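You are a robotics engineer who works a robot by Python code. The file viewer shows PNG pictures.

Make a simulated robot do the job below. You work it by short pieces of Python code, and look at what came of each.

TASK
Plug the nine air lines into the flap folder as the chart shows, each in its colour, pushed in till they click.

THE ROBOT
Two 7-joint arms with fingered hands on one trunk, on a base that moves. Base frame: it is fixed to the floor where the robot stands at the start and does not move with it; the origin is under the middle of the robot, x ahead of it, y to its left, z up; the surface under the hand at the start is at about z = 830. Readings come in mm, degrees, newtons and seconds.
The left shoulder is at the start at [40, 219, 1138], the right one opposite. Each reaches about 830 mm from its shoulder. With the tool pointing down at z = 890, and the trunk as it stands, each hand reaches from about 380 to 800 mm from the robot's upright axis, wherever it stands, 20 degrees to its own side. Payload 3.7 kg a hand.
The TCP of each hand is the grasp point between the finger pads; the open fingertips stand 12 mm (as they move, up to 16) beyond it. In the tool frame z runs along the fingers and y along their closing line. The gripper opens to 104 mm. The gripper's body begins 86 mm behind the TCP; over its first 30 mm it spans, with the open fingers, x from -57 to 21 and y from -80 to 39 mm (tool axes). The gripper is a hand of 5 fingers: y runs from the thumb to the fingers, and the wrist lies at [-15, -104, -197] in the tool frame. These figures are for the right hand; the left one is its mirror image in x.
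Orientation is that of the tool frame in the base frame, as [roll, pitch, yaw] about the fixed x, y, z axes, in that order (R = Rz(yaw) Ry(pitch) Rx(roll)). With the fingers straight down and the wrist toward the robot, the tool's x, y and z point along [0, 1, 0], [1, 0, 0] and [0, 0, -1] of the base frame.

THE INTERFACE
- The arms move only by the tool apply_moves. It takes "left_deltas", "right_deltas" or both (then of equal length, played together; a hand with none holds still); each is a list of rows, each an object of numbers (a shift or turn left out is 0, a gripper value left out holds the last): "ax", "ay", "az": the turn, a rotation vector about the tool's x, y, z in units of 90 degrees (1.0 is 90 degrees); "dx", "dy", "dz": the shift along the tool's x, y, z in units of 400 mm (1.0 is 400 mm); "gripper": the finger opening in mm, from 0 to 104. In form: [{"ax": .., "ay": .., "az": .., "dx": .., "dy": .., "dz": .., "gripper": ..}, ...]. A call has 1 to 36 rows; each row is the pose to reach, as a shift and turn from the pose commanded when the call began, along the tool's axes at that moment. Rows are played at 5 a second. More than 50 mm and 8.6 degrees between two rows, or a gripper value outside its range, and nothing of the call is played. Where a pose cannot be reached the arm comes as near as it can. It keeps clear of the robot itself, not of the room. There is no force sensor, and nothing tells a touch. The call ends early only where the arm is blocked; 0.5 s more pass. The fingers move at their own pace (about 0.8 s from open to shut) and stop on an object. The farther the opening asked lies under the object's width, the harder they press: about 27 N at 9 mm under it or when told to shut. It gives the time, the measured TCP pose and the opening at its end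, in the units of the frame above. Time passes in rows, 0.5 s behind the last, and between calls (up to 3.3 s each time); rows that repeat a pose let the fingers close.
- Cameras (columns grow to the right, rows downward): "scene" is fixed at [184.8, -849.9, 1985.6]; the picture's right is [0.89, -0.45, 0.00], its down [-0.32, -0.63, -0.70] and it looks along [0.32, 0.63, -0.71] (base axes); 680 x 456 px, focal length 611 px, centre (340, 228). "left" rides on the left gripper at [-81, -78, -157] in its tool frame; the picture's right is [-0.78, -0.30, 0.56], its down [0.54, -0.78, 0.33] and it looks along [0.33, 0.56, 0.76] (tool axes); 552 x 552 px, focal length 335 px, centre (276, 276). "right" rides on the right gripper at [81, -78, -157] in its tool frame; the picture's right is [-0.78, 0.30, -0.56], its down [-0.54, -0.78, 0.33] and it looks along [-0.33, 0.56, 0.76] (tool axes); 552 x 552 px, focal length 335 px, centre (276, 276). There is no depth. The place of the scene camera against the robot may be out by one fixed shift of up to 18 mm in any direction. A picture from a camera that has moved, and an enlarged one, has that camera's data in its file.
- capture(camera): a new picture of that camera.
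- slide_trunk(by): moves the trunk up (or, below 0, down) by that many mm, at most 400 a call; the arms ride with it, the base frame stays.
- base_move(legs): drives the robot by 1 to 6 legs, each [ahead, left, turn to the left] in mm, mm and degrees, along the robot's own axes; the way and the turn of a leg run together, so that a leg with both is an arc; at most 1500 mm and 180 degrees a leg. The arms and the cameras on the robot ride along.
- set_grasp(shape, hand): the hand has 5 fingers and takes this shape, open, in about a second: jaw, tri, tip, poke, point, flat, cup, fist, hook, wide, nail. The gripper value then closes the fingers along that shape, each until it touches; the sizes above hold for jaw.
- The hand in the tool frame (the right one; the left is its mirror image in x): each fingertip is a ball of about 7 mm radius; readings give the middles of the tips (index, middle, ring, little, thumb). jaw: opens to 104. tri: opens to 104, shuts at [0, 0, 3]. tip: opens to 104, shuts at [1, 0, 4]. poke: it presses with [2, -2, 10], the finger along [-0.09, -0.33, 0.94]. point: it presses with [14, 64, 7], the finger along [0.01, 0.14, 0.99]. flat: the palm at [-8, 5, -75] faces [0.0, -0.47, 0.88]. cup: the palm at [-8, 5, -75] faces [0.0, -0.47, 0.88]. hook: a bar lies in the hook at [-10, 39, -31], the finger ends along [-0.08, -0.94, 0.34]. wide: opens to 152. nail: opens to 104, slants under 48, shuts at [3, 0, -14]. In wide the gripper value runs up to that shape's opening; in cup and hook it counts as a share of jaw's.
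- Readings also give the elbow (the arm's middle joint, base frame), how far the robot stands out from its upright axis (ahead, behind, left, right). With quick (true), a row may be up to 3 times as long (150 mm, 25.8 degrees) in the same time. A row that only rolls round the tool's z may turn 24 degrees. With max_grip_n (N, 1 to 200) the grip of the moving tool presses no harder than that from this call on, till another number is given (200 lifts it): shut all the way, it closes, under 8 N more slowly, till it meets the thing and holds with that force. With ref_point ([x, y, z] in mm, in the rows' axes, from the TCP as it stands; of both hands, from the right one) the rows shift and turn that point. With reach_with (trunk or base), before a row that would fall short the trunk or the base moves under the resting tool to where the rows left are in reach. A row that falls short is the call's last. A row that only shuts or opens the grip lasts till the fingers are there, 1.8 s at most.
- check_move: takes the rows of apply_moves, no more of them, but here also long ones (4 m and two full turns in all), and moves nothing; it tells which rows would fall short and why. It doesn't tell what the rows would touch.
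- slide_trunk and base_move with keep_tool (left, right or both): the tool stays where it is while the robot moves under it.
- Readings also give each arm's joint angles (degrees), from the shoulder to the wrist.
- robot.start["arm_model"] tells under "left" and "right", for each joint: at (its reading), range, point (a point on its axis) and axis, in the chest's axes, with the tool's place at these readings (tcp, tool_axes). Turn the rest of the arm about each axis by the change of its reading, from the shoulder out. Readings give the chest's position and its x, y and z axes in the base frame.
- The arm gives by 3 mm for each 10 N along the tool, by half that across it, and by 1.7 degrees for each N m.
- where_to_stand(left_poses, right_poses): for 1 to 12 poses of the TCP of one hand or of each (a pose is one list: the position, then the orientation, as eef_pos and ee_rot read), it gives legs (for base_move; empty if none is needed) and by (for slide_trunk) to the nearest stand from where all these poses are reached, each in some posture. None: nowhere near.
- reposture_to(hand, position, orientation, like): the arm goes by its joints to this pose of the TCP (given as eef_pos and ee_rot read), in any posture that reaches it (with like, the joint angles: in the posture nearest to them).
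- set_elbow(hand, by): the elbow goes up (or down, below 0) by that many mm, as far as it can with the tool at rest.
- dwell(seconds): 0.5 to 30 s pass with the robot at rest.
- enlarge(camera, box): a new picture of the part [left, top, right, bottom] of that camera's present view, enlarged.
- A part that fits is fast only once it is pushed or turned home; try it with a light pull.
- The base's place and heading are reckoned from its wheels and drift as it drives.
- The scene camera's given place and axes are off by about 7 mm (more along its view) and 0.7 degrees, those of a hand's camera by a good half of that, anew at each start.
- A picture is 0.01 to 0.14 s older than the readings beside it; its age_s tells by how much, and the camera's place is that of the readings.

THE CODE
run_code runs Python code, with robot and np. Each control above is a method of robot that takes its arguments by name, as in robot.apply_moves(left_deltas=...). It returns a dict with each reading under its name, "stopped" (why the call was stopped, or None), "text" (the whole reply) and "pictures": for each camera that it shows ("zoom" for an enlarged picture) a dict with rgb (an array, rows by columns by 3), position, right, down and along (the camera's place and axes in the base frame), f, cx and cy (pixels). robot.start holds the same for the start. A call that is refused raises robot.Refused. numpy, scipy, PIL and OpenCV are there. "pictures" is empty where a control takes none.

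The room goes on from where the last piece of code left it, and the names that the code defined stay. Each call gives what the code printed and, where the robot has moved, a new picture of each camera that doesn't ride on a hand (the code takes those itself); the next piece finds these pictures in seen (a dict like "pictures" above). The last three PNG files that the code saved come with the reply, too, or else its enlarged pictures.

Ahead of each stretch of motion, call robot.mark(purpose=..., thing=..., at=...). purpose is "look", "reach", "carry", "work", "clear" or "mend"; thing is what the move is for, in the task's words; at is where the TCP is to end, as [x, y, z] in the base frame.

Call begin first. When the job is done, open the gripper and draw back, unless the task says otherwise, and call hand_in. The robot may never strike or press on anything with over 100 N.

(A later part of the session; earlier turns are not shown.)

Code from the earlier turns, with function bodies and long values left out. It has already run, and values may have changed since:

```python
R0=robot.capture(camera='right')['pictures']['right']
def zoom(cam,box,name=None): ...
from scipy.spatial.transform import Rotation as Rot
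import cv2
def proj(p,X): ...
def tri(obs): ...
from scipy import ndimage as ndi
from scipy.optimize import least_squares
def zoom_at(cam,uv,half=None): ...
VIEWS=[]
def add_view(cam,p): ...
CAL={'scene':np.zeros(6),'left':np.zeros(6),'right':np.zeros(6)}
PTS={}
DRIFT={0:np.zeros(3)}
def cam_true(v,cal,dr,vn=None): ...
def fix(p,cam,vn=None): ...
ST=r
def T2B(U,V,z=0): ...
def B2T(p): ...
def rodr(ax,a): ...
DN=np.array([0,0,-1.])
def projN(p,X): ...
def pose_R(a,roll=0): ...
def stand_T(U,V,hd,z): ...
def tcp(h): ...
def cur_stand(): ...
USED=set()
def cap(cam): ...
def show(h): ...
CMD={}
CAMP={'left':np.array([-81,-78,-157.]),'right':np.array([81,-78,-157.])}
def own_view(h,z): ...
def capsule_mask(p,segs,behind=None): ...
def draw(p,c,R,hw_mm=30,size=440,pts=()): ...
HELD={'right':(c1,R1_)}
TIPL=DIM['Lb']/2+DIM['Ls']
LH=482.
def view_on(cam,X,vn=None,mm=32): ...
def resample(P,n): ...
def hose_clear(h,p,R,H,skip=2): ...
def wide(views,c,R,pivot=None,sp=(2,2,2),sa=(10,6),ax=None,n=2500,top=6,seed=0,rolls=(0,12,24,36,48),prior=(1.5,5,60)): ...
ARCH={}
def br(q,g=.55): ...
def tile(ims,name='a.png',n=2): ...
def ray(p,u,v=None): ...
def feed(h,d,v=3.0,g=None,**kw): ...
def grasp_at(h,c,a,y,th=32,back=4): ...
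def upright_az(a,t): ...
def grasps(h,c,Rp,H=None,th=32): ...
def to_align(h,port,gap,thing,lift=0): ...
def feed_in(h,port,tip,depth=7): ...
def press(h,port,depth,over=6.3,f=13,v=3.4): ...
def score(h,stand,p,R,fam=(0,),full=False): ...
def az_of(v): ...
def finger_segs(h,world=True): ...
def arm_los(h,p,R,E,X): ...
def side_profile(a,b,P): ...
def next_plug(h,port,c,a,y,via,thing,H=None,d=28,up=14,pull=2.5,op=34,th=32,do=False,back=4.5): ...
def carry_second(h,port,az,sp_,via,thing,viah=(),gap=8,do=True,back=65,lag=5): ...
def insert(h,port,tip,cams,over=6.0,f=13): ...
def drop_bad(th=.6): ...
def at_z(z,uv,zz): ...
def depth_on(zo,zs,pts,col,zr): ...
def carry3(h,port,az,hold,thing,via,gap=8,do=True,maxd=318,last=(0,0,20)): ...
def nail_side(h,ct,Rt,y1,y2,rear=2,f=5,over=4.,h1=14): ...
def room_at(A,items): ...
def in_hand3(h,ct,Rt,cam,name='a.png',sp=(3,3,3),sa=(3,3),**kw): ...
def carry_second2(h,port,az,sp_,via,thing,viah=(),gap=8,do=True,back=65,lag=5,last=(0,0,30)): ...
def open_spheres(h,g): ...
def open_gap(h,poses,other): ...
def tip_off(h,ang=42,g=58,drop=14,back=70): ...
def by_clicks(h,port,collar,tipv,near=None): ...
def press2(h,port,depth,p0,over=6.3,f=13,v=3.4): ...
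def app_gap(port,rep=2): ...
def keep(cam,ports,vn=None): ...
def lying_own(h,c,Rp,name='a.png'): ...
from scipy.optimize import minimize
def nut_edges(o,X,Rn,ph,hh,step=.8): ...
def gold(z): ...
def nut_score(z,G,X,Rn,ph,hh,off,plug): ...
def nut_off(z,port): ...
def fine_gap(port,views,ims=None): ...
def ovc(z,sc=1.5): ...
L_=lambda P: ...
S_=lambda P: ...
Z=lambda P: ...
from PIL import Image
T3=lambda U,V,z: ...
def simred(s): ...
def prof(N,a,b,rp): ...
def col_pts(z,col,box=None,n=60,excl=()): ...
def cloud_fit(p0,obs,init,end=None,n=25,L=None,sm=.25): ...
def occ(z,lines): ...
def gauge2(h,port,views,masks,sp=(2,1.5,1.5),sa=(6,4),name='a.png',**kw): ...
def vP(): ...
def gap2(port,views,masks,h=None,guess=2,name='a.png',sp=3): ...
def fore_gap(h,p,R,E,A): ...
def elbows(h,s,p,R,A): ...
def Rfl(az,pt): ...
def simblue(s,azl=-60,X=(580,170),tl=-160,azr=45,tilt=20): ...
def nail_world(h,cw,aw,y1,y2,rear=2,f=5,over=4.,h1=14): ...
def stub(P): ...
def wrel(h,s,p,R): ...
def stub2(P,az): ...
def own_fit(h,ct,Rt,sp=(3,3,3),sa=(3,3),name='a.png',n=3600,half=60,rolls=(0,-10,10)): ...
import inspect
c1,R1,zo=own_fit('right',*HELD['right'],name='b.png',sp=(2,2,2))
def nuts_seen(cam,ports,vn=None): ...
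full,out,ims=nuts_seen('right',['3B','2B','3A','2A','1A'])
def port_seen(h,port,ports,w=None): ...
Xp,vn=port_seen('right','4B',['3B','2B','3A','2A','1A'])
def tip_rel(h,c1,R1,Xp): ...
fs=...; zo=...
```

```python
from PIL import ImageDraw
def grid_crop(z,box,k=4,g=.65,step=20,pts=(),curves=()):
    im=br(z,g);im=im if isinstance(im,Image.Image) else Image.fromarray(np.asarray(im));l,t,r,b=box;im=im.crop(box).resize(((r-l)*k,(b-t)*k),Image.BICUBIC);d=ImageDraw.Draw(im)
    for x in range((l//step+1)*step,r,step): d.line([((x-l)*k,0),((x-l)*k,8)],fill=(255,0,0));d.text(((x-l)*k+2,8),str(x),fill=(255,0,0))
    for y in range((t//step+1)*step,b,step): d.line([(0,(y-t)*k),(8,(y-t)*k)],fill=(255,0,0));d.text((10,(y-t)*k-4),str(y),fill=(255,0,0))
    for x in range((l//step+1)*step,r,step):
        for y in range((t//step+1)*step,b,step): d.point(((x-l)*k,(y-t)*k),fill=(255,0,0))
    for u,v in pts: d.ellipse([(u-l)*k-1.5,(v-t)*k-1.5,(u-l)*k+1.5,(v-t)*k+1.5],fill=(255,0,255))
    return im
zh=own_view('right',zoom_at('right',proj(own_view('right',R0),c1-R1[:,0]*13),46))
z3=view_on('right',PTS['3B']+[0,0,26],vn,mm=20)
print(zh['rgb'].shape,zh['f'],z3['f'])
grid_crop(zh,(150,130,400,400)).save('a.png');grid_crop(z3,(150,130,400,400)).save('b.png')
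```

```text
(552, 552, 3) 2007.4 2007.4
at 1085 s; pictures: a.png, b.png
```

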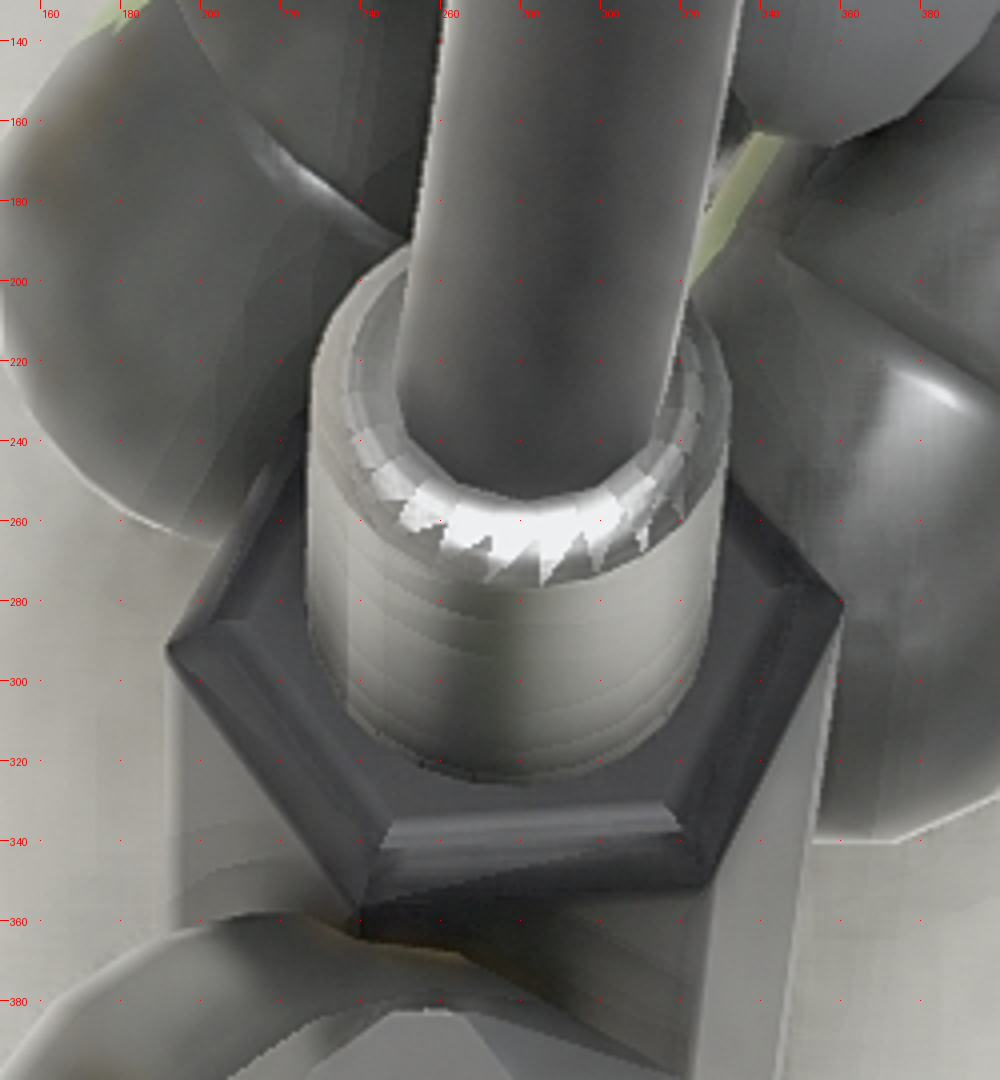

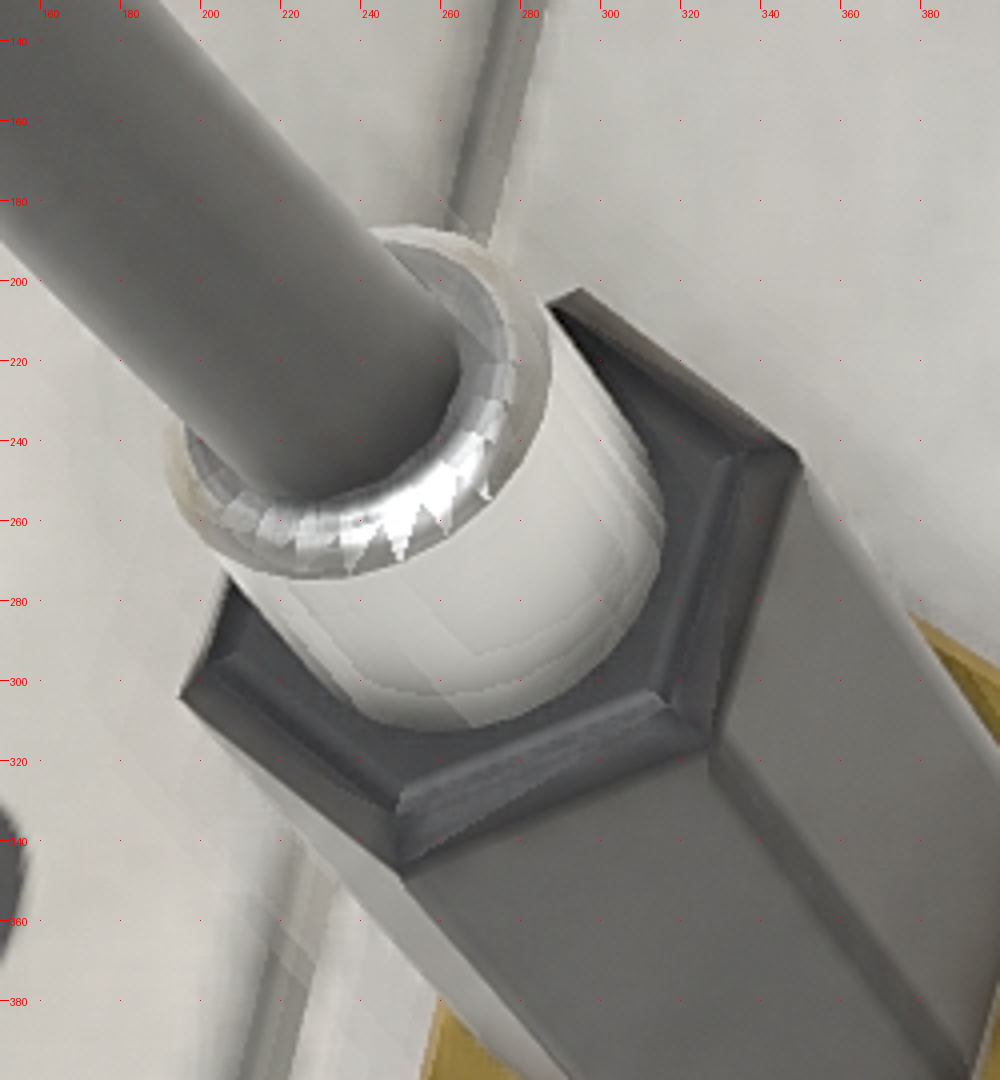

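```python
def px(L,box=(150,130),k=4): return np.array(L,float)/k+box
FH=dict(outer=px([(166,650),(360,908),(712,885),(845,603)]),inner=px([(392,822),(663,802)]),i0=1,
 base=px([(345,707),(420,763),(480,780),(520,783),(570,776),(630,748),(670,713),(700,668)]),
 rim=px([(313,375),(315,430),(330,478),(360,520),(410,560),(470,582),(540,586),(600,577),(650,550),(690,512),(720,450),(730,385),(720,345),(693,290),(330,318),(370,270),(405,245)]),
 hose=px([(400,410),(410,443),(460,482),(530,499),(600,484),(645,450),(657,425)]))
F3=dict(outer=px([(180,695),(403,879),(712,756),(803,462),(582,288)]),inner=px([(402,795),(650,692),(728,457)]),i0=1,
 base=px([(360,712),(400,726),(450,731),(510,722),(570,695),(620,648),(650,595),(665,530),(660,490)]),
 rim=px([(165,440),(170,485),(190,530),(230,562),(280,577),(330,579),(400,567),(460,532),(510,480),(540,425),(552,370),(548,315),(525,275),(487,245),(440,228),(400,226)]),
 hose=px([(270,487),(320,500),(380,480),(430,440),(458,385),(460,355)]))
# dims: outer R, outer x, inner R, ferrule r, rim x, hose r, hose x   (x back from centre; rear face at 13)
def rear_res(z,F,c,R,D):
    Ro,xo,Ri,rf,xr,rh,xh=D;r=[]
    def hexp(Rr,x,idx): an=-np.array(idx)*np.pi/3;return c+np.c_[np.full(len(an),-x),np.cos(an)*Rr,np.sin(an)*Rr]@R.T
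    r.append((projN(z,hexp(Ro,xo,range(len(F['outer']))))-F['outer']).ravel())
    r.append((projN(z,hexp(Ri,13,F['i0']+np.arange(len(F['inner']))))-F['inner']).ravel()*.7)
    an=np.linspace(0,2*np.pi,721)
    for k,rr,x,w in (('base',rf,13,.8),('rim',rf,xr,.8),('hose',rh,xh,.4)):
        if k not in F: continue
        uv=projN(z,c+np.c_[np.full(721,-x),np.cos(an)*rr,np.sin(an)*rr]@R.T);ce=uv[:-1].mean(0);d=F[k][:,None]-uv[None,:-1];i=np.argmin((d**2).sum(2),1);t=uv[i+1]-uv[i];n=np.c_[t[:,1],-t[:,0]];n/=np.linalg.norm(n,axis=1)[:,None];r.append(w*((F[k]-uv[i])*n).sum(1))
    return np.concatenate(r)
def best_roll(z,F,c,R,D):
    return min([R@rodr(np.array([1.,0,0]),np.radians(a)) for a in range(0,360,3)],key=lambda Q:np.sum(rear_res(z,F,c,Q,D)[:2*len(F['outer'])]**2))
D0_=np.array([7.7,12,6.2,4.6,22.3,3,23]);c3=PTS['3B']+[0,0,13];R3_=best_roll(z3,F3,c3,pose_R(DN),D0_);Rh=best_roll(zh,FH,c1,R1,D0_)
mv=lambda R,x:R@Rot.from_rotvec(np.radians(x)).as_matrix()
def joint(x):
    D=x[:7];return np.r_[rear_res(z3,F3,c3+x[7:10],mv(R3_,x[10:13]),D)/.5,rear_res(zh,FH,c1+x[13:16],mv(Rh,x[16:19]),D)/.5,x[7:10]/.5,x[11:13]/.5,(D-D0_)/2]
s=least_squares(joint,np.r_[D0_,np.zeros(12)],loss='soft_l1');x=s.x;print(np.round(x,2).tolist(),'rms',np.sqrt(np.mean(s.fun**2))*.5)
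C_=np.linalg.inv(s.jac.T@s.jac);print(np.sqrt(np.diag(C_)).round(2).tolist())
RD=x[:7];ch=c1+x[13:16];Rh2=mv(Rh,x[16:19]);a=Rh2[:,0];print(ch,np.degrees(np.arctan2(-a[0],a[2])),np.degrees(a[1]));tip_rel('right',ch,Rh2,Xp)
```

```text
[7.8, 11.64, 6.14, 4.57, 22.7, 3.02, 24.01, 0.3, 0.96, 0.35, -0.94, 0.17, -0.19, -2.26, -1.47, 2.3, 0.49, 11.35, 0.78] rms 0.49615315562715817
[0.04, 0.08, 0.06, 0.03, 0.15, 0.17, 0.43, 0.18, 0.32, 0.64, 0.36, 0.41, 0.23, 0.42, 0.39, 0.75, 0.28, 0.47, 0.21]
[-3.4  0.1  5.7] 34.776044799110316 -1.0033700073026721
tip-port [-2.21, -2.4, 5.84] tilt [-2.4  0.2]
at 1085 s; pictures: none, as the robot has not moved
```

```python
def joint2(x,sp=.3,sa=1.5):
    D=x[:7];Q=mv(R3_,x[10:13]);cc=PTS['3B']-[0,0,6]-Q[:,0]*19+x[7:10]
    return np.r_[rear_res(z3,F3,cc,Q,D)/.5,rear_res(zh,FH,c1+x[13:16],mv(Rh,x[16:19]),D)/.5,x[7:10]/sp,x[11:13]/sa,(D-D0_)/2]
for sp,sa in ((.3,1.5),(.5,3),(1,.5)):
    s=least_squares(joint2,x,loss='soft_l1',args=(sp,sa));y=s.x;print(np.round(y[:13],2).tolist(),round(s.cost,1));ch=c1+y[13:16];Rh2=mv(Rh,y[16:19]);a=Rh2[:,0];print(ch,np.degrees(np.arctan2(-a[0],a[2])).round(1),np.degrees(a[1]).round(1),end=' ');tip_rel('right',ch,Rh2,Xp)
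s=least_squares(joint2,x,loss='soft_l1',args=(.5,1.5));y=s.x;RD=y[:7];ch=c1+y[13:16];Rh2=mv(Rh,y[16:19]);tip_rel('right',ch,Rh2,Xp)
def rear_pts(z,c,R,D=None):
    Ro,xo,Ri,rf,xr,rh,xh=RD if D is None else D;an=np.arange(0,360,12)*np.pi/180;a6=np.arange(6)*np.pi/3;f=lambda x,r,a:c+np.c_[np.full(len(a),-x),np.cos(a)*r,np.sin(a)*r]@R.T
    return projN(z,np.vstack([f(xo,Ro,a6),f(13,Ri,a6),f(13,rf,an),f(xr,rf,an)]+[f(x_,Ro,a6) for x_ in (8,4,0,-4,-8,-12)]))
grid_crop(zh,(150,130,400,430),k=3,pts=rear_pts(zh,ch,Rh2)).save('a.png')
```

```text
[7.82, 11.68, 6.16, 4.59, 22.47, 3.02, 23.73, 0.13, 0.53, 0.19, -0.98, 0.95, -0.48] 35.6
[-3.5  0.1  5.8] 34.9 -1.7 tip-port [-2.65, -2.37, 5.69] tilt [-3.1  0.2]
[7.81, 11.67, 6.15, 4.58, 22.53, 3.02, 23.8, 0.18, 0.61, 0.27, -0.96, 0.72, -0.4] 34.6
[-3.5  0.1  5.7] 34.9 -1.5 tip-port [-2.54, -2.37, 5.75] tilt [-2.9  0.2]
[7.8, 11.64, 6.14, 4.57, 22.69, 3.02, 24.0, 0.29, 0.84, 0.44, -0.94, 0.15, -0.18] 34.1
[-3.4  0.1  5.6] 34.8 -1.0 tip-port [-2.24, -2.4, 5.91] tilt [-2.4  0.2]
tip-port [-2.49, -2.38, 5.76] tilt [-2.8  0.2]
at 1085 s; pictures: a.png
```

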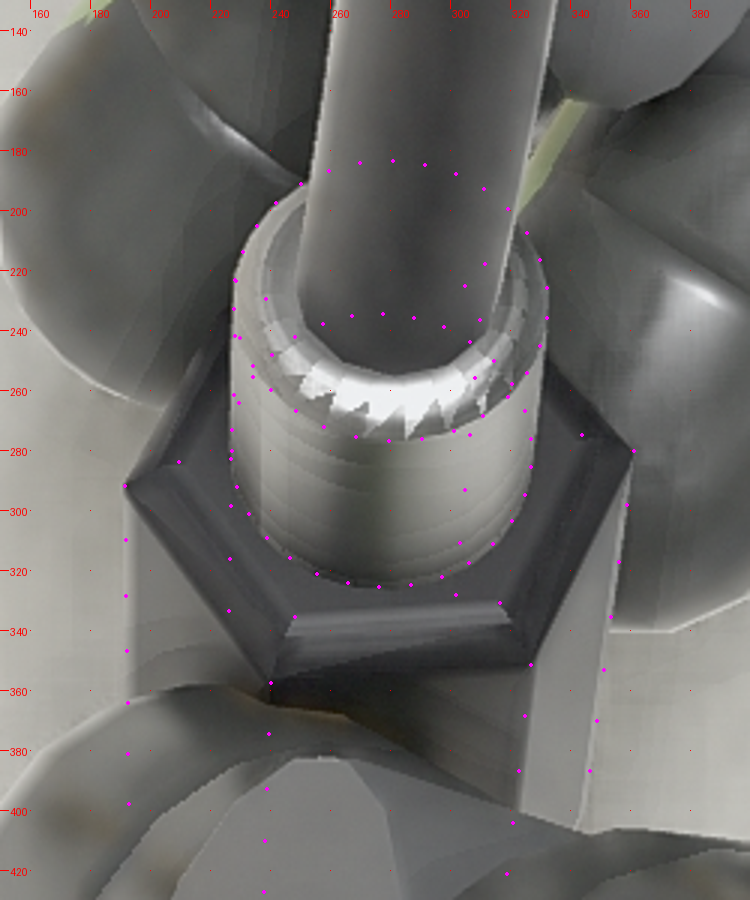

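```python
HELD['right']=(ch.copy(),Rh2.copy());P4B=PTS['4B'].copy();uvh=proj(own_view('right',R0),c1-R1[:,0]*13)
PTS['4B']=Xp.copy();to_align('right','4B',2.5,'black air line 4B-L2 into port 4B');PTS['4B']=P4B.copy()
def track(z0,F0,z1,r=9,s=28):
    """follow clicked features from z0 to z1 (same zoom box)"""
    g0=cv2.cvtColor(np.asarray(br(z0,.65)),cv2.COLOR_RGB2GRAY).astype(np.float32);g1=cv2.cvtColor(np.asarray(br(z1,.65)),cv2.COLOR_RGB2GRAY).astype(np.float32);F={'i0':F0['i0']};rep={}
    for keys in (('outer','inner','base'),('rim','hose')):
        P=np.vstack([F0[k] for k in keys if k in F0]);m=np.zeros(g0.shape,np.uint8);cv2.fillConvexPoly(m,cv2.convexHull(P.astype(np.int32)),255);m=cv2.dilate(m,np.ones((5,5),np.uint8))
        if keys[0]=='outer':
            m2=np.zeros_like(m);cv2.fillConvexPoly(m2,cv2.convexHull(F0['rim'].astype(np.int32)),255);m[cv2.dilate(m2,np.ones((13,13),np.uint8))>0]=0
        ys,xs=np.nonzero(m);hp=lambda g:ndi.gaussian_filter(g,.8)-ndi.gaussian_filter(g,5);a=hp(g0)[ys,xs];G=hp(g1);ce=P.mean(0)
        def cost(w):
            u=xs+w[0]+w[2]*.01*(xs-ce[0])-w[3]*.01*(ys-ce[1]);v=ys+w[1]+w[3]*.01*(xs-ce[0])+w[2]*.01*(ys-ce[1]);b=ndi.map_coordinates(G,[v,u],order=1,mode='nearest');return -np.corrcoef(a,b)[0,1]
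        w0=min(([u,v,0,0] for u in range(-s,s+1,2) for v in range(-s,s+1,2)),key=cost);o=minimize(cost,np.array(w0,float),method='Nelder-Mead',options=dict(initial_simplex=np.array(w0,float)+np.r_[np.zeros((1,4)),np.eye(4)],xatol=.02));w=o.x;rep[keys[0]]=(w.round(1).tolist(),round(-o.fun,2))
        for k in keys:
            if k in F0: d=F0[k]-ce;F[k]=F0[k]+w[:2]+np.c_[w[2]*d[:,0]-w[3]*d[:,1],w[3]*d[:,0]+w[2]*d[:,1]]*.01
    print(rep);return F
def rear_fit(z,F,c,R,sp=3):
    s=least_squares(lambda x:np.r_[rear_res(z,F,c+x[:3],mv(R,x[3:]),RD)/.5,x[:3]/sp],np.zeros(6),loss='soft_l1');c2=c+s.x[:3];R2=mv(R,s.x[3:]);a=R2[:,0]
    print('in hand',c2.round(1),'theta',np.degrees(np.arctan2(-a[0],a[2])).round(1),'ay',np.degrees(a[1]).round(1),'rms',round(np.sqrt(np.mean(s.fun**2))*.5,2));return c2,R2
z1=own_view('right',zoom_at('right',uvh,46));F1=track(zh,FH,z1);c2,R2=rear_fit(z1,F1,ch,Rh2)
Xp,vn=port_seen('right','4B',['3B','2B','3A','2A','1A']);tip=tip_rel('right',c2,R2,Xp)
grid_crop(z1,(150,130,400,430),k=3,pts=rear_pts(z1,c2,R2)).save('a.png')
```

```text
right 2 rows {'table': 96, 'board': 45, 'chart': 162, 'wall': 372, 'plugs': 17} arm 163 q [  80.   39. -102.   76.   64.  -22.   76.] elbow [ 268. -477. 1169.] margin 44 max j2 39
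77 {'r:3B': (12, 19), 'r:4A': (15, 2)}
right t 1085.7 tcp [ 653.1 -259.6  918. ] gap 8.7 q [  80.   40. -101.   76.   63.  -22.   76.] elbow [ 265.2 -477.2 1169.9] chest z 1219.9
   err [ 0.3  0.7 -1.2] [-0.1  0.   0. ]
{'outer': ([0.2, -0.2, 0.0, 0.1], np.float64(0.99)), 'rim': ([0.4, -0.5, -0.1, -0.7], np.float64(0.97))}
in hand [-3.5  0.1  5.7] theta 34.9 ay -1.6 rms 0.42
3B [ 0.3 -1.5] 18.6 mm/px 0.65
2B [ 0.4 -0.9] 23.0 mm/px 0.64
3A [-0.  -1.1] 20.3 mm/px 0.74
2A [ 0.3 -1. ] 20.9 mm/px 0.74
1A [2.  0.6] 4.6 mm/px 0.74
corr [-0.53, -0.32, -0.12, 0.06, 0.13, -0.11] res [-0.1, 0.5, 0.2, -0.7, 0.3, -0.1, -0.4, 0.4, -0.5, -0.4] port shift (U,V,z) [1.21, 0.99, -0.94]
tip-port [0.19, -0.26, 2.72] tilt [-0.2 -0. ]
at 1086 s; pictures: scene, a.png
```

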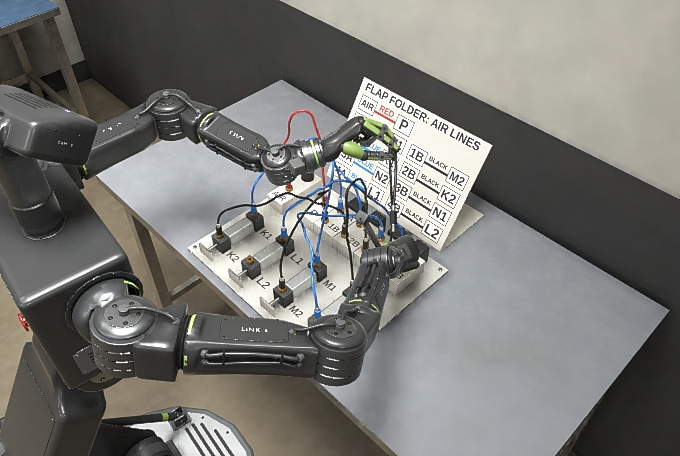

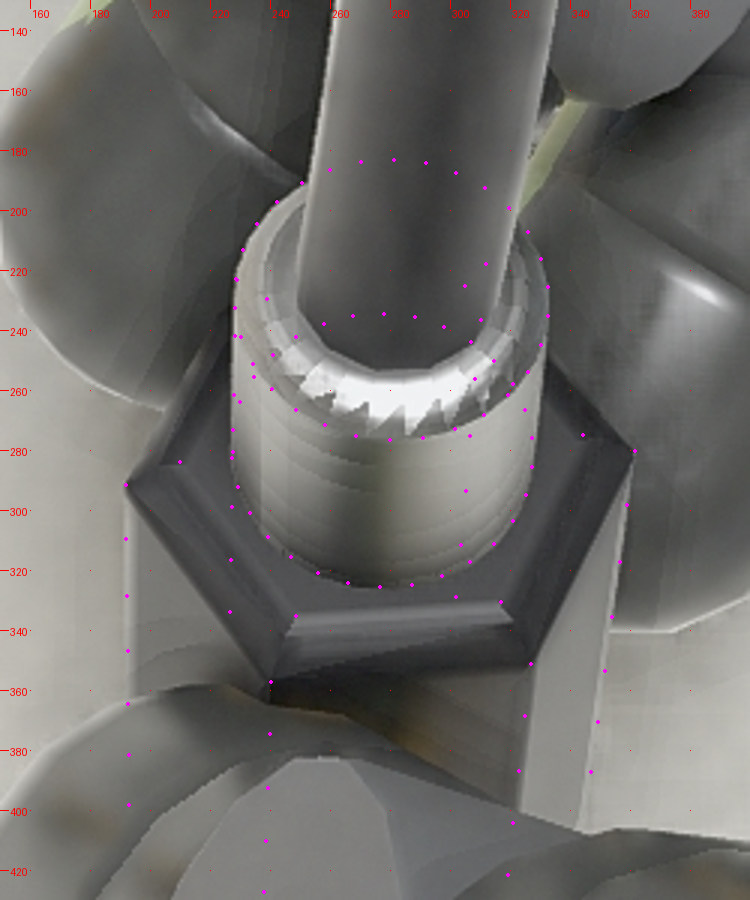

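```python
HELD['right']=(c2.copy(),R2.copy())
PTS['4B']=Xp.copy();feed_in('right','4B',tip);PTS['4B']=P4B.copy()
def regauge(port,refs,name='a.png'):
    global c2,R2,Xp,vn,z1
    z1=own_view('right',zoom_at('right',uvh,46));F1=track(zh,FH,z1,s=40);c2,R2=rear_fit(z1,F1,c2,R2);Xp,vn=port_seen('right',port,refs);tip=tip_rel('right',c2,R2,Xp);HELD['right']=(c2.copy(),R2.copy())
    grid_crop(z1,(100,80,450,480),k=2,pts=rear_pts(z1,c2,R2)).save(name);return tip
tip=regauge('4B',['3B','2B','3A','2A'])
```

```text
tcp [ 652.7 -259.   911.8] lag [0.1 1.  2.4] tips [8.3, 10.6, 4.4] [-8.5, 10.5, 3.8] [-0.7, -11.9, 3.1]
{'outer': ([3.1, -1.7, -0.0, 1.4], np.float64(0.95)), 'rim': ([4.8, 0.2, 0.7, 0.5], np.float64(0.92))}
in hand [-3.5  0.6  5.5] theta 34.0 ay -0.3 rms 0.48
3B [-0.4 -1.7] 18.8 mm/px 0.62
2B [ 0.1 -1.2] 23.3 mm/px 0.62
3A [-0.6 -1.1] 20.4 mm/px 0.72
2A [-0. -1.] 20.9 mm/px 0.72
corr [-0.68, -1.0, 0.33, 0.05, 0.1, -0.07] res [0.2, 0.6, 0.1, -0.7, 0.4, -0.1, -0.6, 0.2] port shift (U,V,z) [0.86, 1.54, 1.04]
tip-port [1.29, -0.17, -5.31] tilt [1.3 0.5]
at 1087 s; pictures: scene, a.png
```

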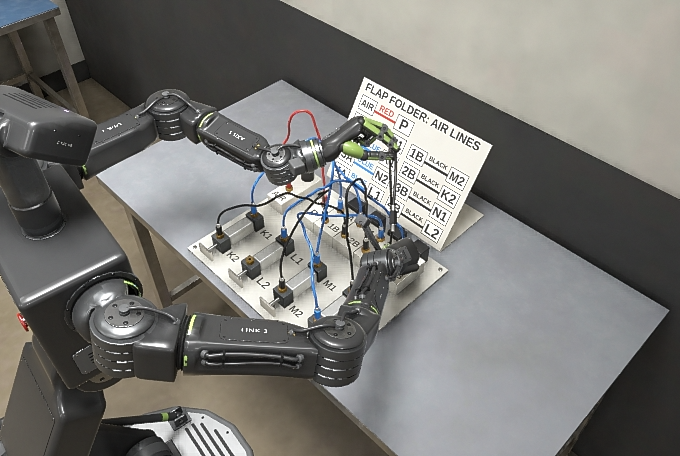

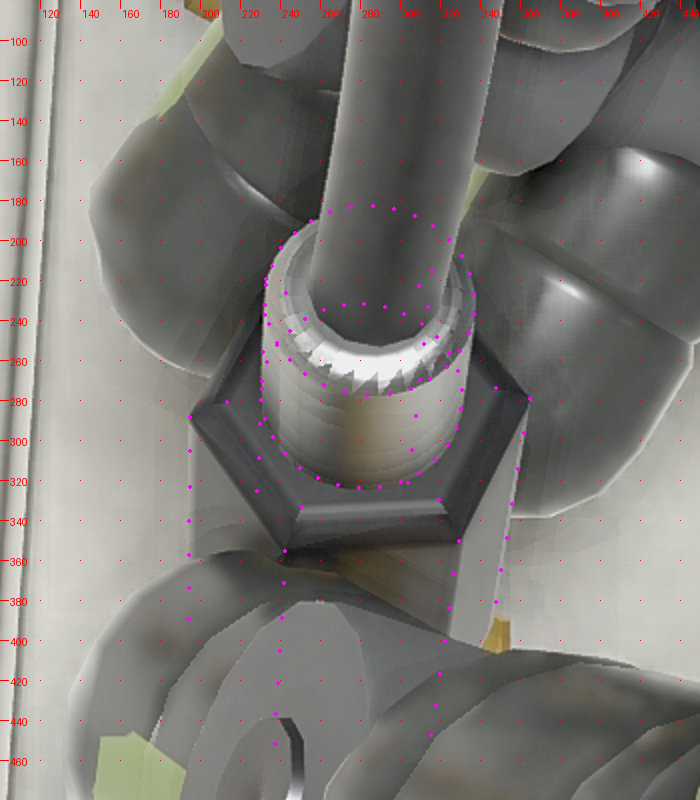

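```python
press('right','4B',5.0)
tip=regauge('4B',['3B','2B','3A','2A'])
zs=view_on('scene',PTS['4B']+[0,0,13]);tile([zs['rgb']],'b.png',1)
```

```text
tcp [ 653.3 -257.9  903.8] lag [0.9 0.2 9.7] tips [9.1, 8.5, 2.9] [-9.2, 10.2, 3.8] [1.1, -10.7, 3.0]
{'outer': ([1.3, -14.1, 1.0, 6.9], np.float64(0.9)), 'rim': ([-0.3, -16.8, -1.6, 5.0], np.float64(0.87))}
in hand [-3.1  0.8  4.2] theta 36.9 ay -2.0 rms 0.76
3B [ 1.4 -3.3] 18.9 mm/px 0.6
2B [ 2.1 -2.7] 23.4 mm/px 0.6
3A [ 0.8 -2.3] 20.7 mm/px 0.7
2A [ 1.6 -2.2] 21.0 mm/px 0.7
corr [-1.61, -0.39, 0.15, 0.05, 0.17, -0.08] res [-0.3, 0.8, 0.2, -0.5, 0.5, -0.4, -0.5, 0.2] port shift (U,V,z) [0.46, 1.38, 0.68]
tip-port [1.65, -0.43, -11.65] tilt [-0.4 -1.7]
at 1088 s; pictures: scene, a.png, b.png
```

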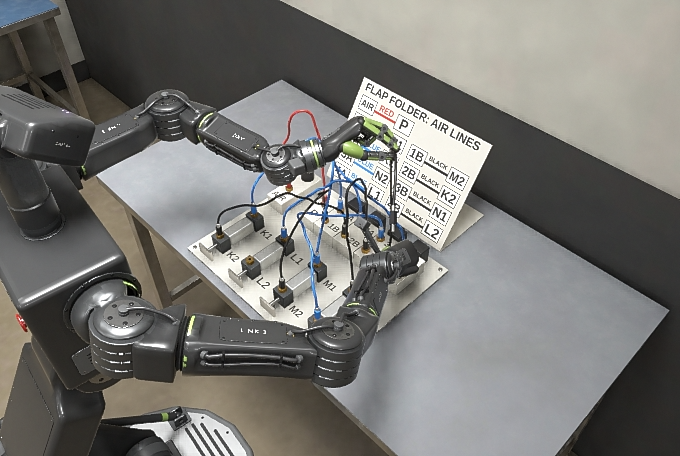

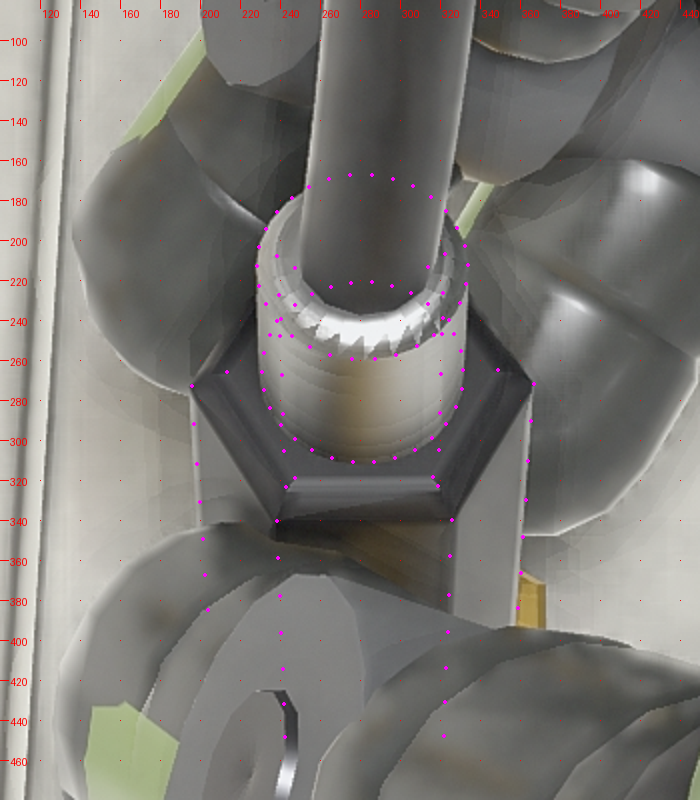

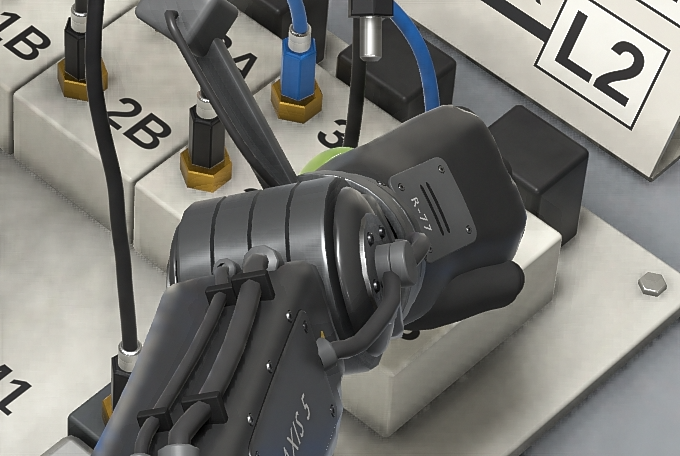

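```python
zw=view_on('right',PTS['4B']+[0,0,20],vn);zw2=fix(zoom_at('right',uvh,46),'right',vn)
P_,T_=nut_edges(zw2['position'],PTS['4B']-[0,0,.85],10.78,.3194,9.6)
grid_crop(z1,(150,130,400,420)).save('a.png');grid_crop(zw2,(320,330,420,430),k=9,step=10,pts=projN(zw2,P_)).save('b.png')
```

```text
at 1088 s; pictures: a.png, b.png
```

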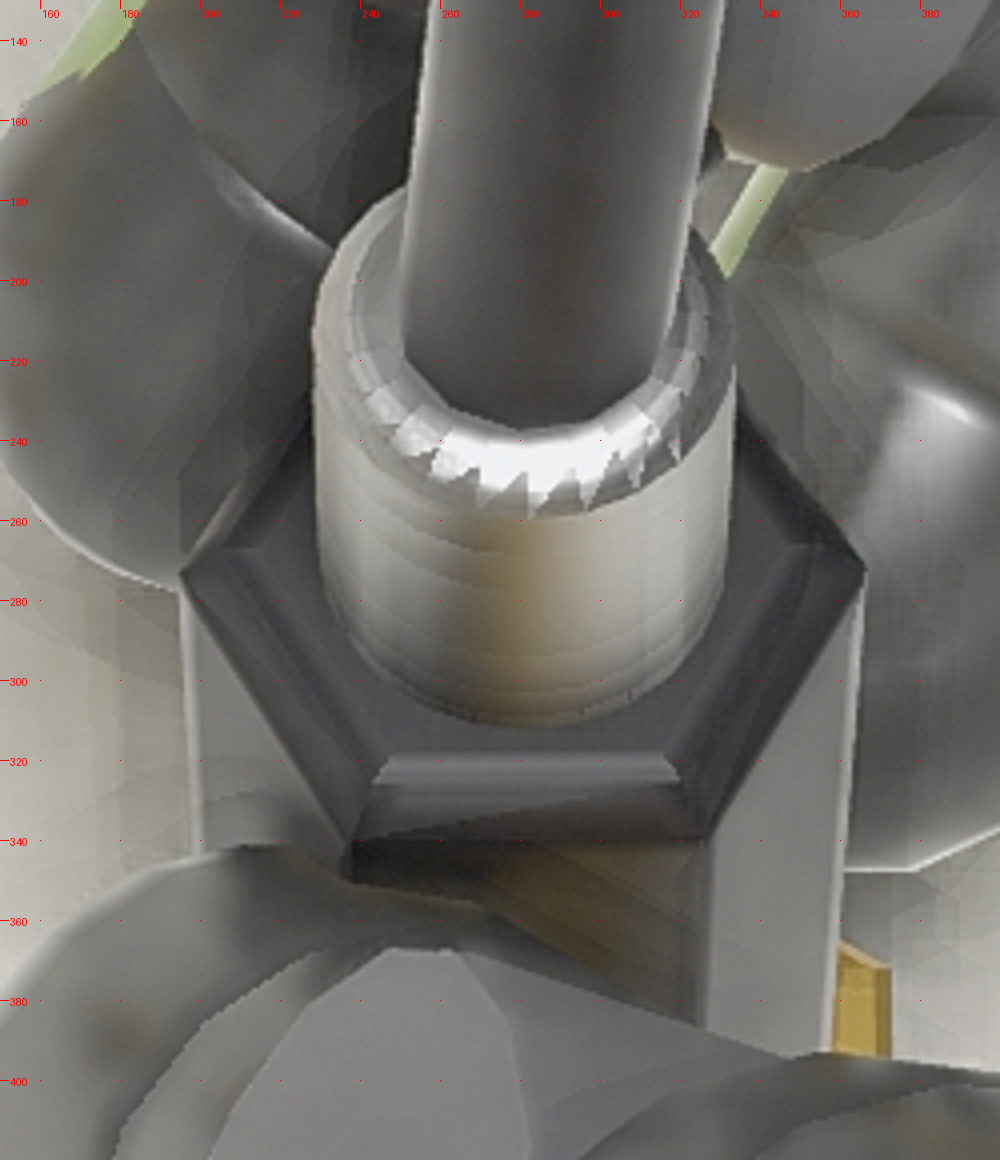

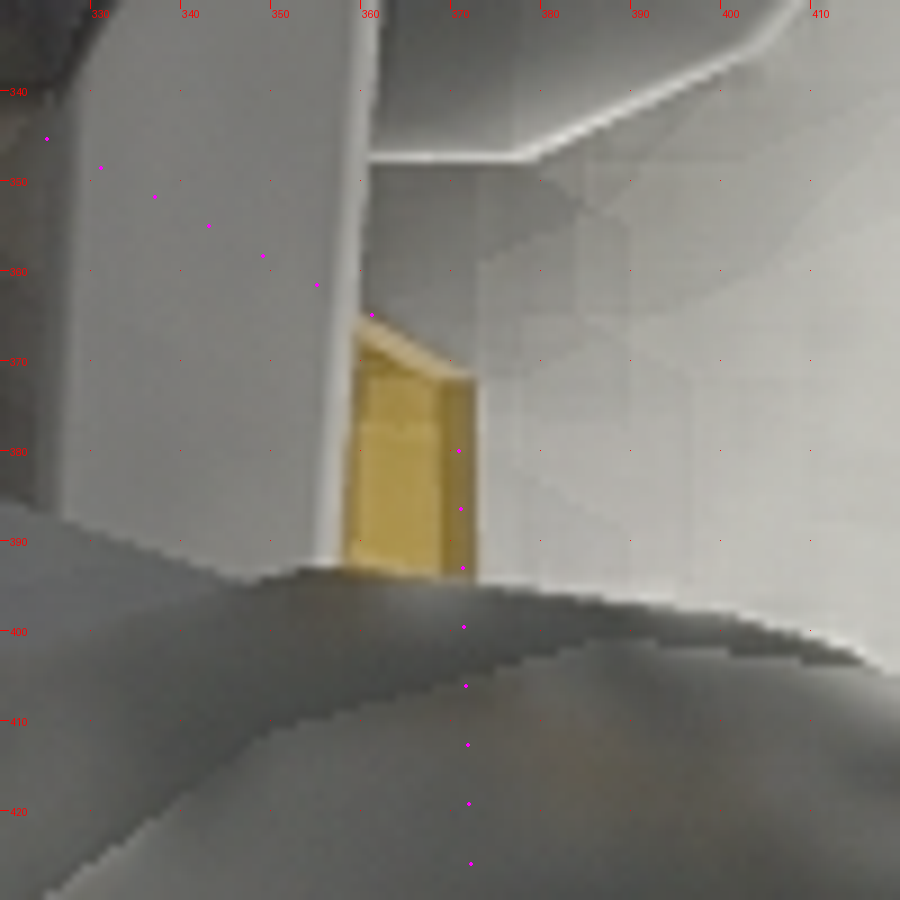

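```python
F2=dict(outer=px([(181,575),(350,845),(710,838),(866,570)]),inner=px([(388,756),(664,755)]),i0=1,
 base=px([(327,595),(355,655),(410,698),(470,722),(520,727),(580,720),(640,696),(690,655),(720,600)]),
 rim=px([(314,325),(320,365),(345,425),(385,470),(440,503),(490,516),(540,518),(600,508),(660,478),(705,425),(733,370),(735,310),(720,268),(692,228),(328,268),(362,220),(405,187)]),
 hose=px([(404,357),(445,403),(520,428),(590,420),(650,380),(668,335)]))
cc,RR=rear_fit(z1,F2,c2,R2);tip_rel('right',cc,RR,Xp)
Rw=tcp('right')[1]@RR
for sl in (.2,.5):
    def f(x):
        Q=mv(Rw,x[3:]);c=PTS['4B']-[0,0,5]+np.r_[x[:2],0]-Q[:,0]*(18+x[2]);return np.r_[rear_res(zw2,F2,c,Q,RD)/.5,x[:2]/sl]
    s=least_squares(f,np.zeros(6),loss='soft_l1');print('gap',s.x[2].round(2),'lat',B2T(np.r_[s.x[:2],0]*100)/100,'tilt',np.degrees(B2T(mv(Rw,s.x[3:])[:,0]*1000)[:2]/1000),round(s.cost,1),np.sqrt(np.diag(np.linalg.inv(s.jac.T@s.jac))).round(2))
```

```text
in hand [-3.1  0.6  4.3] theta 36.6 ay -2.4 rms 0.51
tip-port [1.38, -0.1, -11.72] tilt [-0.7 -1.3]
gap 2.72 lat [1.2 0.  0. ] tilt [-1.1 -1.1] 22.1 [0.2 0.1 0.4 0.3 0.2 0.2]
gap 2.43 lat [1.3 0.1 0. ] tilt [-1.  -1.1] 17.6 [0.2 0.1 0.4 0.2 0.2 0.2]
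at 1088 s; pictures: none, as the robot has not moved
```

```python
feed('right',T2B(-1.9,-1.0,0))
show('right');print(B2T(tcp('right')[0]-CMD['right'][0]))
zh,FH=z1,F2;c2,R2=cc,RR
tip=regauge('4B',['3B','2B','3A','2A'])
```

```text
tcp [ 653.4 -258.5  900. ] lag [2.9 0.5 5.9] rot [ 0.  -0.5  0.1] tips [9.1, 8.5, 2.9] [-9.6, 11.1, 2.5] [1.1, -10.7, 3.0]
right t 1089.0 tcp [ 653.4 -258.5  900. ] gap 8.6 q [  77.   39. -100.   74.   61.  -21.   77.] elbow [ 266.6 -471.6 1157.1] chest z 1220.7
[2.9 0.5 5.9]
{'outer': ([2.3, 3.0, -0.9, 0.7], np.float64(0.95)), 'rim': ([5.2, 5.9, 0.8, 1.2], np.float64(0.92))}
in hand [-3.5  1.1  5.1] theta 35.0 ay -1.3 rms 0.58
3B [-0.1 -3.6] 19.1 mm/px 0.6
2B [ 0.6 -3. ] 23.4 mm/px 0.6
3A [-0.4 -2.6] 20.8 mm/px 0.7
2A [ 0.4 -2.5] 21.0 mm/px 0.7
corr [-1.47, -1.1, 0.0, 0.02, 0.14, -0.06] res [-0.0, 0.8, 0.3, -0.5, 0.4, -0.2, -0.7, 0.1] port shift (U,V,z) [1.71, 1.36, -0.02]
tip-port [1.35, -0.17, -15.71] tilt [ 0.6 -0.1]
at 1089 s; pictures: scene, a.png
```

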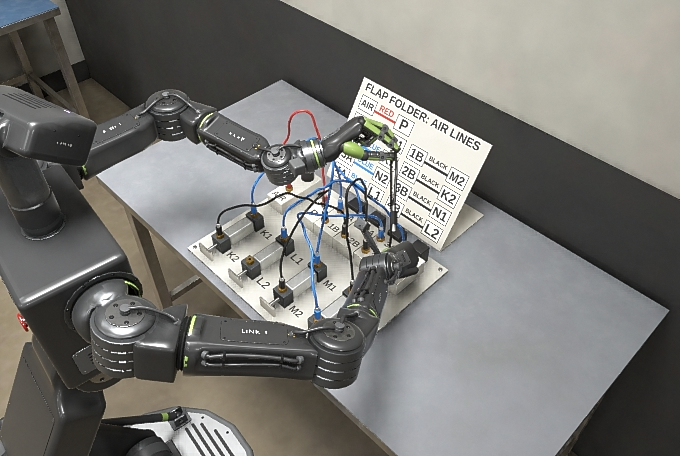

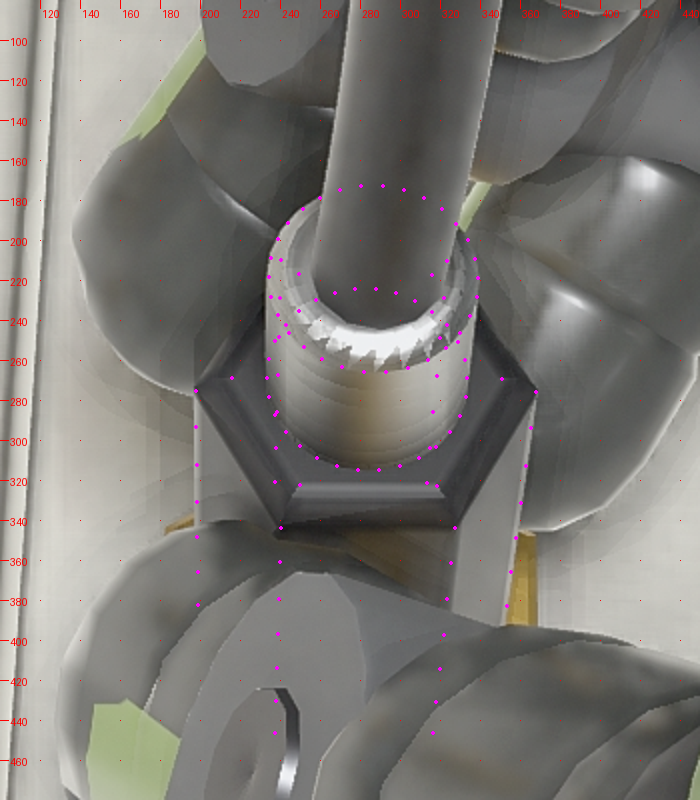

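```python
zs=fix(zoom('scene',[333,120,453,260]),'scene');zl=fix(zoom('left',[400,400,552,552]),'left')
tile([np.asarray(br(zs,.7)),np.asarray(br(zl,.7))],'a.png',2);print(zs['rgb'].shape,zl['rgb'].shape)
```

```text
(456, 680, 3) (552, 552, 3)
at 1089 s; pictures: a.png
```

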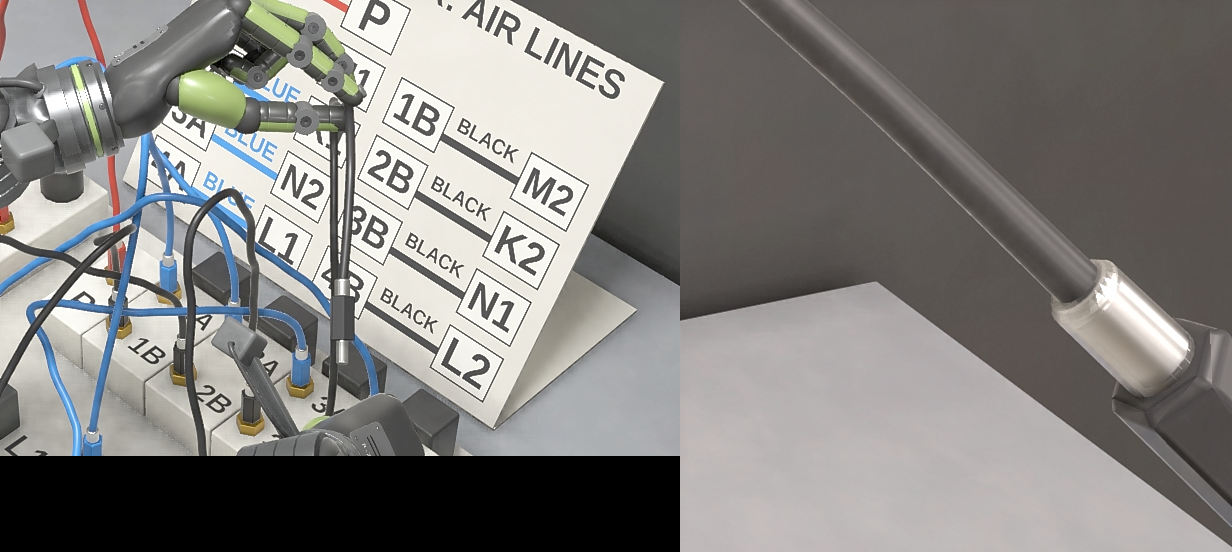

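```python
C,e=tri([(zs,342,281),(zl,400,283)]);Hr,e2=tri([(zs,342,297),(zl,478,362)]);print(B2T(C),e,B2T(Hr),e2,np.linalg.norm(C-Hr))
o,d=ray(zs,342,362);d/=np.linalg.norm(d);b=(C-o)@d;s_=np.sqrt(max(0,50**2-(np.linalg.norm(C-o)**2-b*b)))
for T_ in (o+d*(b+s_),o+d*(b-s_)):
    a=(T_-C)/50;print(B2T(T_),B2T(a*100),proj(zl,C+a*10),proj(zl,C))
a=(Hr-C)/np.linalg.norm(Hr-C);print(B2T(a*100))
T_=min((o+d*(b+s_),o+d*(b-s_)),key=lambda t:np.linalg.norm((t-C)/50-a));a=(T_-C)/50
vs=[view_on('scene',C+a*23),dict(zl,slack=1.5)];fs=wide(vs,C+a*23,pose_R(a),sp=(2,2,2),sa=(6,6),n=3000,prior=(3,10,60))
for f in fs[:4]: print(B2T(f[0]),B2T(f[1][:,0]*100).round(),np.round(f[2]),f[3].round(1).tolist())
cU,RU=fs[0][:2];tile([draw(z,cU+o,RU,size=500) for z,o in zip(vs,fs[0][3])],'a.png',2)
```

```text
[ 560.3 -337.5 1190.4] [2.0, 2.0] [ 555.4 -342.4 1183.9] [1.8, 1.8] 9.54051783580451
[ 540.4 -357.5 1149.1] [-39.8 -40.1 -82.5] [475.8 392.1] [413.9 302.1]
[ 529.3 -366.2 1163.6] [-62.  -57.4 -53.5] [508.5 376.2] [413.9 302.1]
[-52.1 -51.8 -67.8]
[ 547.1 -349.8 1175.4] [-54. -53. -66.] [96. 27.] [[-0.0, -0.0, -0.0], [0.6, 0.5, 0.3]]
[ 547.1 -349.7 1175.3] [-54. -53. -66.] [96. 26.] [[-0.0, -0.0, -0.0], [0.6, 0.4, 0.3]]
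[ 547.3 -349.6 1175.1] [-54. -53. -66.] [95. 26.] [[-0.0, -0.0, -0.0], [0.6, 0.3, 0.4]]
[ 547.2 -349.7 1175.2] [-54. -53. -66.] [95. 26.] [[-0.0, -0.0, -0.0], [0.6, 0.3, 0.3]]
at 1089 s; pictures: a.png
```

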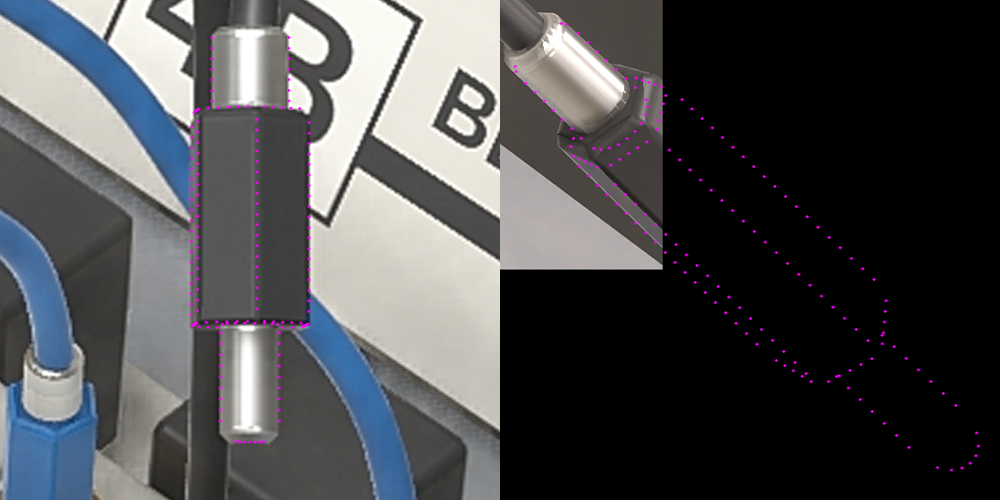

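```python
print(LH);pl,Rl=tcp('left')
Hn=resample(np.array([PTS['4B']+[0,0,36],PTS['4B']+[0,0,120],pl+T2B(25,25,-70),pl+T2B(14,14,-10),pl,(pl+cU)/2+[0,0,16],cU-RU[:,0]*23]),60)
ys=grasps('right',cU,RU,Hn,th=34)
for k in range(6):
    p,R,t=grasp_at('right',cU,RU[:,0],ys[k],34);print(k,upright_az(RU[:,0],t),B2T(R[:,2]*100).round(),B2T(p+R@np.array([-15,-104,-197])).round(),int(score('right',stand_T(*cur_stand()),p,R)))
for k,A in ARCH.items(): print(k,[B2T(x).round().astype(int).tolist() for x in A[::max(1,len(A)//10)]])
```

```text
482.0
5 az 76 reach 22 hands 34 hose (13, 8) room 258 {}
0 16 [ -3. -40. -91.] [ 500. -184. 1326.] -2
1 -44 [ -5. -83. -55.] [ 592. -127. 1205.] -16
2 -104 [-46. -87. -18.] [ 726. -207. 1161.] -99
3 -164 [-86. -47. -17.] [ 767. -344. 1237.] -99
4 136 [-84.  -5. -53.] [ 676. -401. 1358.] -99
5 76 [-43.  -1. -90.] [ 542. -321. 1402.] 22
3A [[427, -256, 919], [435, -236, 960], [463, -204, 983], [489, -167, 1000], [508, -125, 1015], [538, -94, 1014], [576, -116, 1000], [612, -148, 995], [652, -172, 982], [690, -186, 957]]
2B [[428, 104, 919], [434, 83, 962], [442, 49, 996], [454, 11, 1024], [468, -29, 1048], [500, -56, 1070], [542, -67, 1053], [577, -79, 1022], [611, -102, 995], [640, -115, 959]]
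1B [[427, -136, 919], [437, -131, 966], [457, -128, 1011], [486, -130, 1050], [520, -139, 1085], [562, -147, 1102], [591, -123, 1074], [598, -93, 1037], [616, -69, 998], [639, -53, 958]]
1A [[537, -137, 919], [548, -137, 967], [566, -132, 1014], [588, -124, 1058], [608, -118, 1104], [637, -105, 1135], [662, -83, 1100], [681, -65, 1057], [698, -53, 1011], [706, -46, 962]]
3B [[537, -257, 919], [535, -253, 969], [537, -244, 1019], [547, -229, 1066], [559, -215, 1114], [591, -205, 1145], [625, -202, 1112], [636, -197, 1063], [648, -191, 1014], [651, -188, 963]]
4A [[538, -17, 919], [547, -27, 965], [561, -50, 1006], [577, -81, 1041], [593, -111, 1076], [617, -144, 1097], [647, -170, 1069], [670, -197, 1035], [688, -227, 1000], [701, -250, 960]]
P [[668, 113, 923], [667, 114, 972], [660, 111, 1019], [666, 96, 1065], [672, 90, 1113], [696, 63, 1139], [701, 32, 1106], [697, 15, 1061], [694, 4, 1013], [693, -2, 965]]
2A [[538, 103, 919], [553, 101, 965], [580, 92, 1004], [619, 70, 1024], [663, 63, 1042], [701, 42, 1061], [701, -5, 1054], [698, -46, 1028], [700, -88, 1003], [704, -112, 961]]
at 1089 s; pictures: none, as the robot has not moved
```

```python
aU=RU[:,0];Hn2=np.vstack([Hn,[cU+aU*s for s in range(-22,28,4)]])
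pg,Rg,t=grasp_at('right',cU,aU,ys[5],34,4.5);print(B2T(pg),B2T(t*100).round(),B2T(Rg[:,1]*100).round(),B2T(pg-t*45-aU*6))
p,R=tcp('right');print('cam now',B2T(p+R@CAMP['right']),'cam then',B2T(pg+Rg@CAMP['right']),'wrist',B2T(p+R@np.array([-15,-104,-197])))
USED.add('4B')
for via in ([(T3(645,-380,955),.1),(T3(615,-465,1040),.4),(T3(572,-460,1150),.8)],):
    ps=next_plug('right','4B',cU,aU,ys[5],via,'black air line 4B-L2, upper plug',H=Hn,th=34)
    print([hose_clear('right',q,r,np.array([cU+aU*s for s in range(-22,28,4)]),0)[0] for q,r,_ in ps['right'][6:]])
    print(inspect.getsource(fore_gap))
```

```text
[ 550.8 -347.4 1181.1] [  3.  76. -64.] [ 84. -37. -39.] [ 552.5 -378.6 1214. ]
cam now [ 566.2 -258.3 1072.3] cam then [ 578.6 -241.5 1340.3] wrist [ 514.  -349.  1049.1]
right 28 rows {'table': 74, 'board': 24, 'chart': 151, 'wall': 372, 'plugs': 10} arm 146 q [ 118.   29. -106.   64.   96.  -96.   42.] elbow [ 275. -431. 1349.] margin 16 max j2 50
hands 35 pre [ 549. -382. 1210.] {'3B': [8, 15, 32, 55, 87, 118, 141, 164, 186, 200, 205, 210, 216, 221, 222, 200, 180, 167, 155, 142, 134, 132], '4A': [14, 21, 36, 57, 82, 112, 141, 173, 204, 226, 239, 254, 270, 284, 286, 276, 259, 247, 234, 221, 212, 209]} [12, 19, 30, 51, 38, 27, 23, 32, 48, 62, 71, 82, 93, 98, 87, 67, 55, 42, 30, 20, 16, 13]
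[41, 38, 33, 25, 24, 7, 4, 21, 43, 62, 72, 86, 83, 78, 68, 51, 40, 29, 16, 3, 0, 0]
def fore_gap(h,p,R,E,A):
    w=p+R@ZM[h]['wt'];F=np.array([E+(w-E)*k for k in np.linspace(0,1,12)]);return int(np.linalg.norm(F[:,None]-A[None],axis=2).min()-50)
at 1089 s; pictures: scene
```

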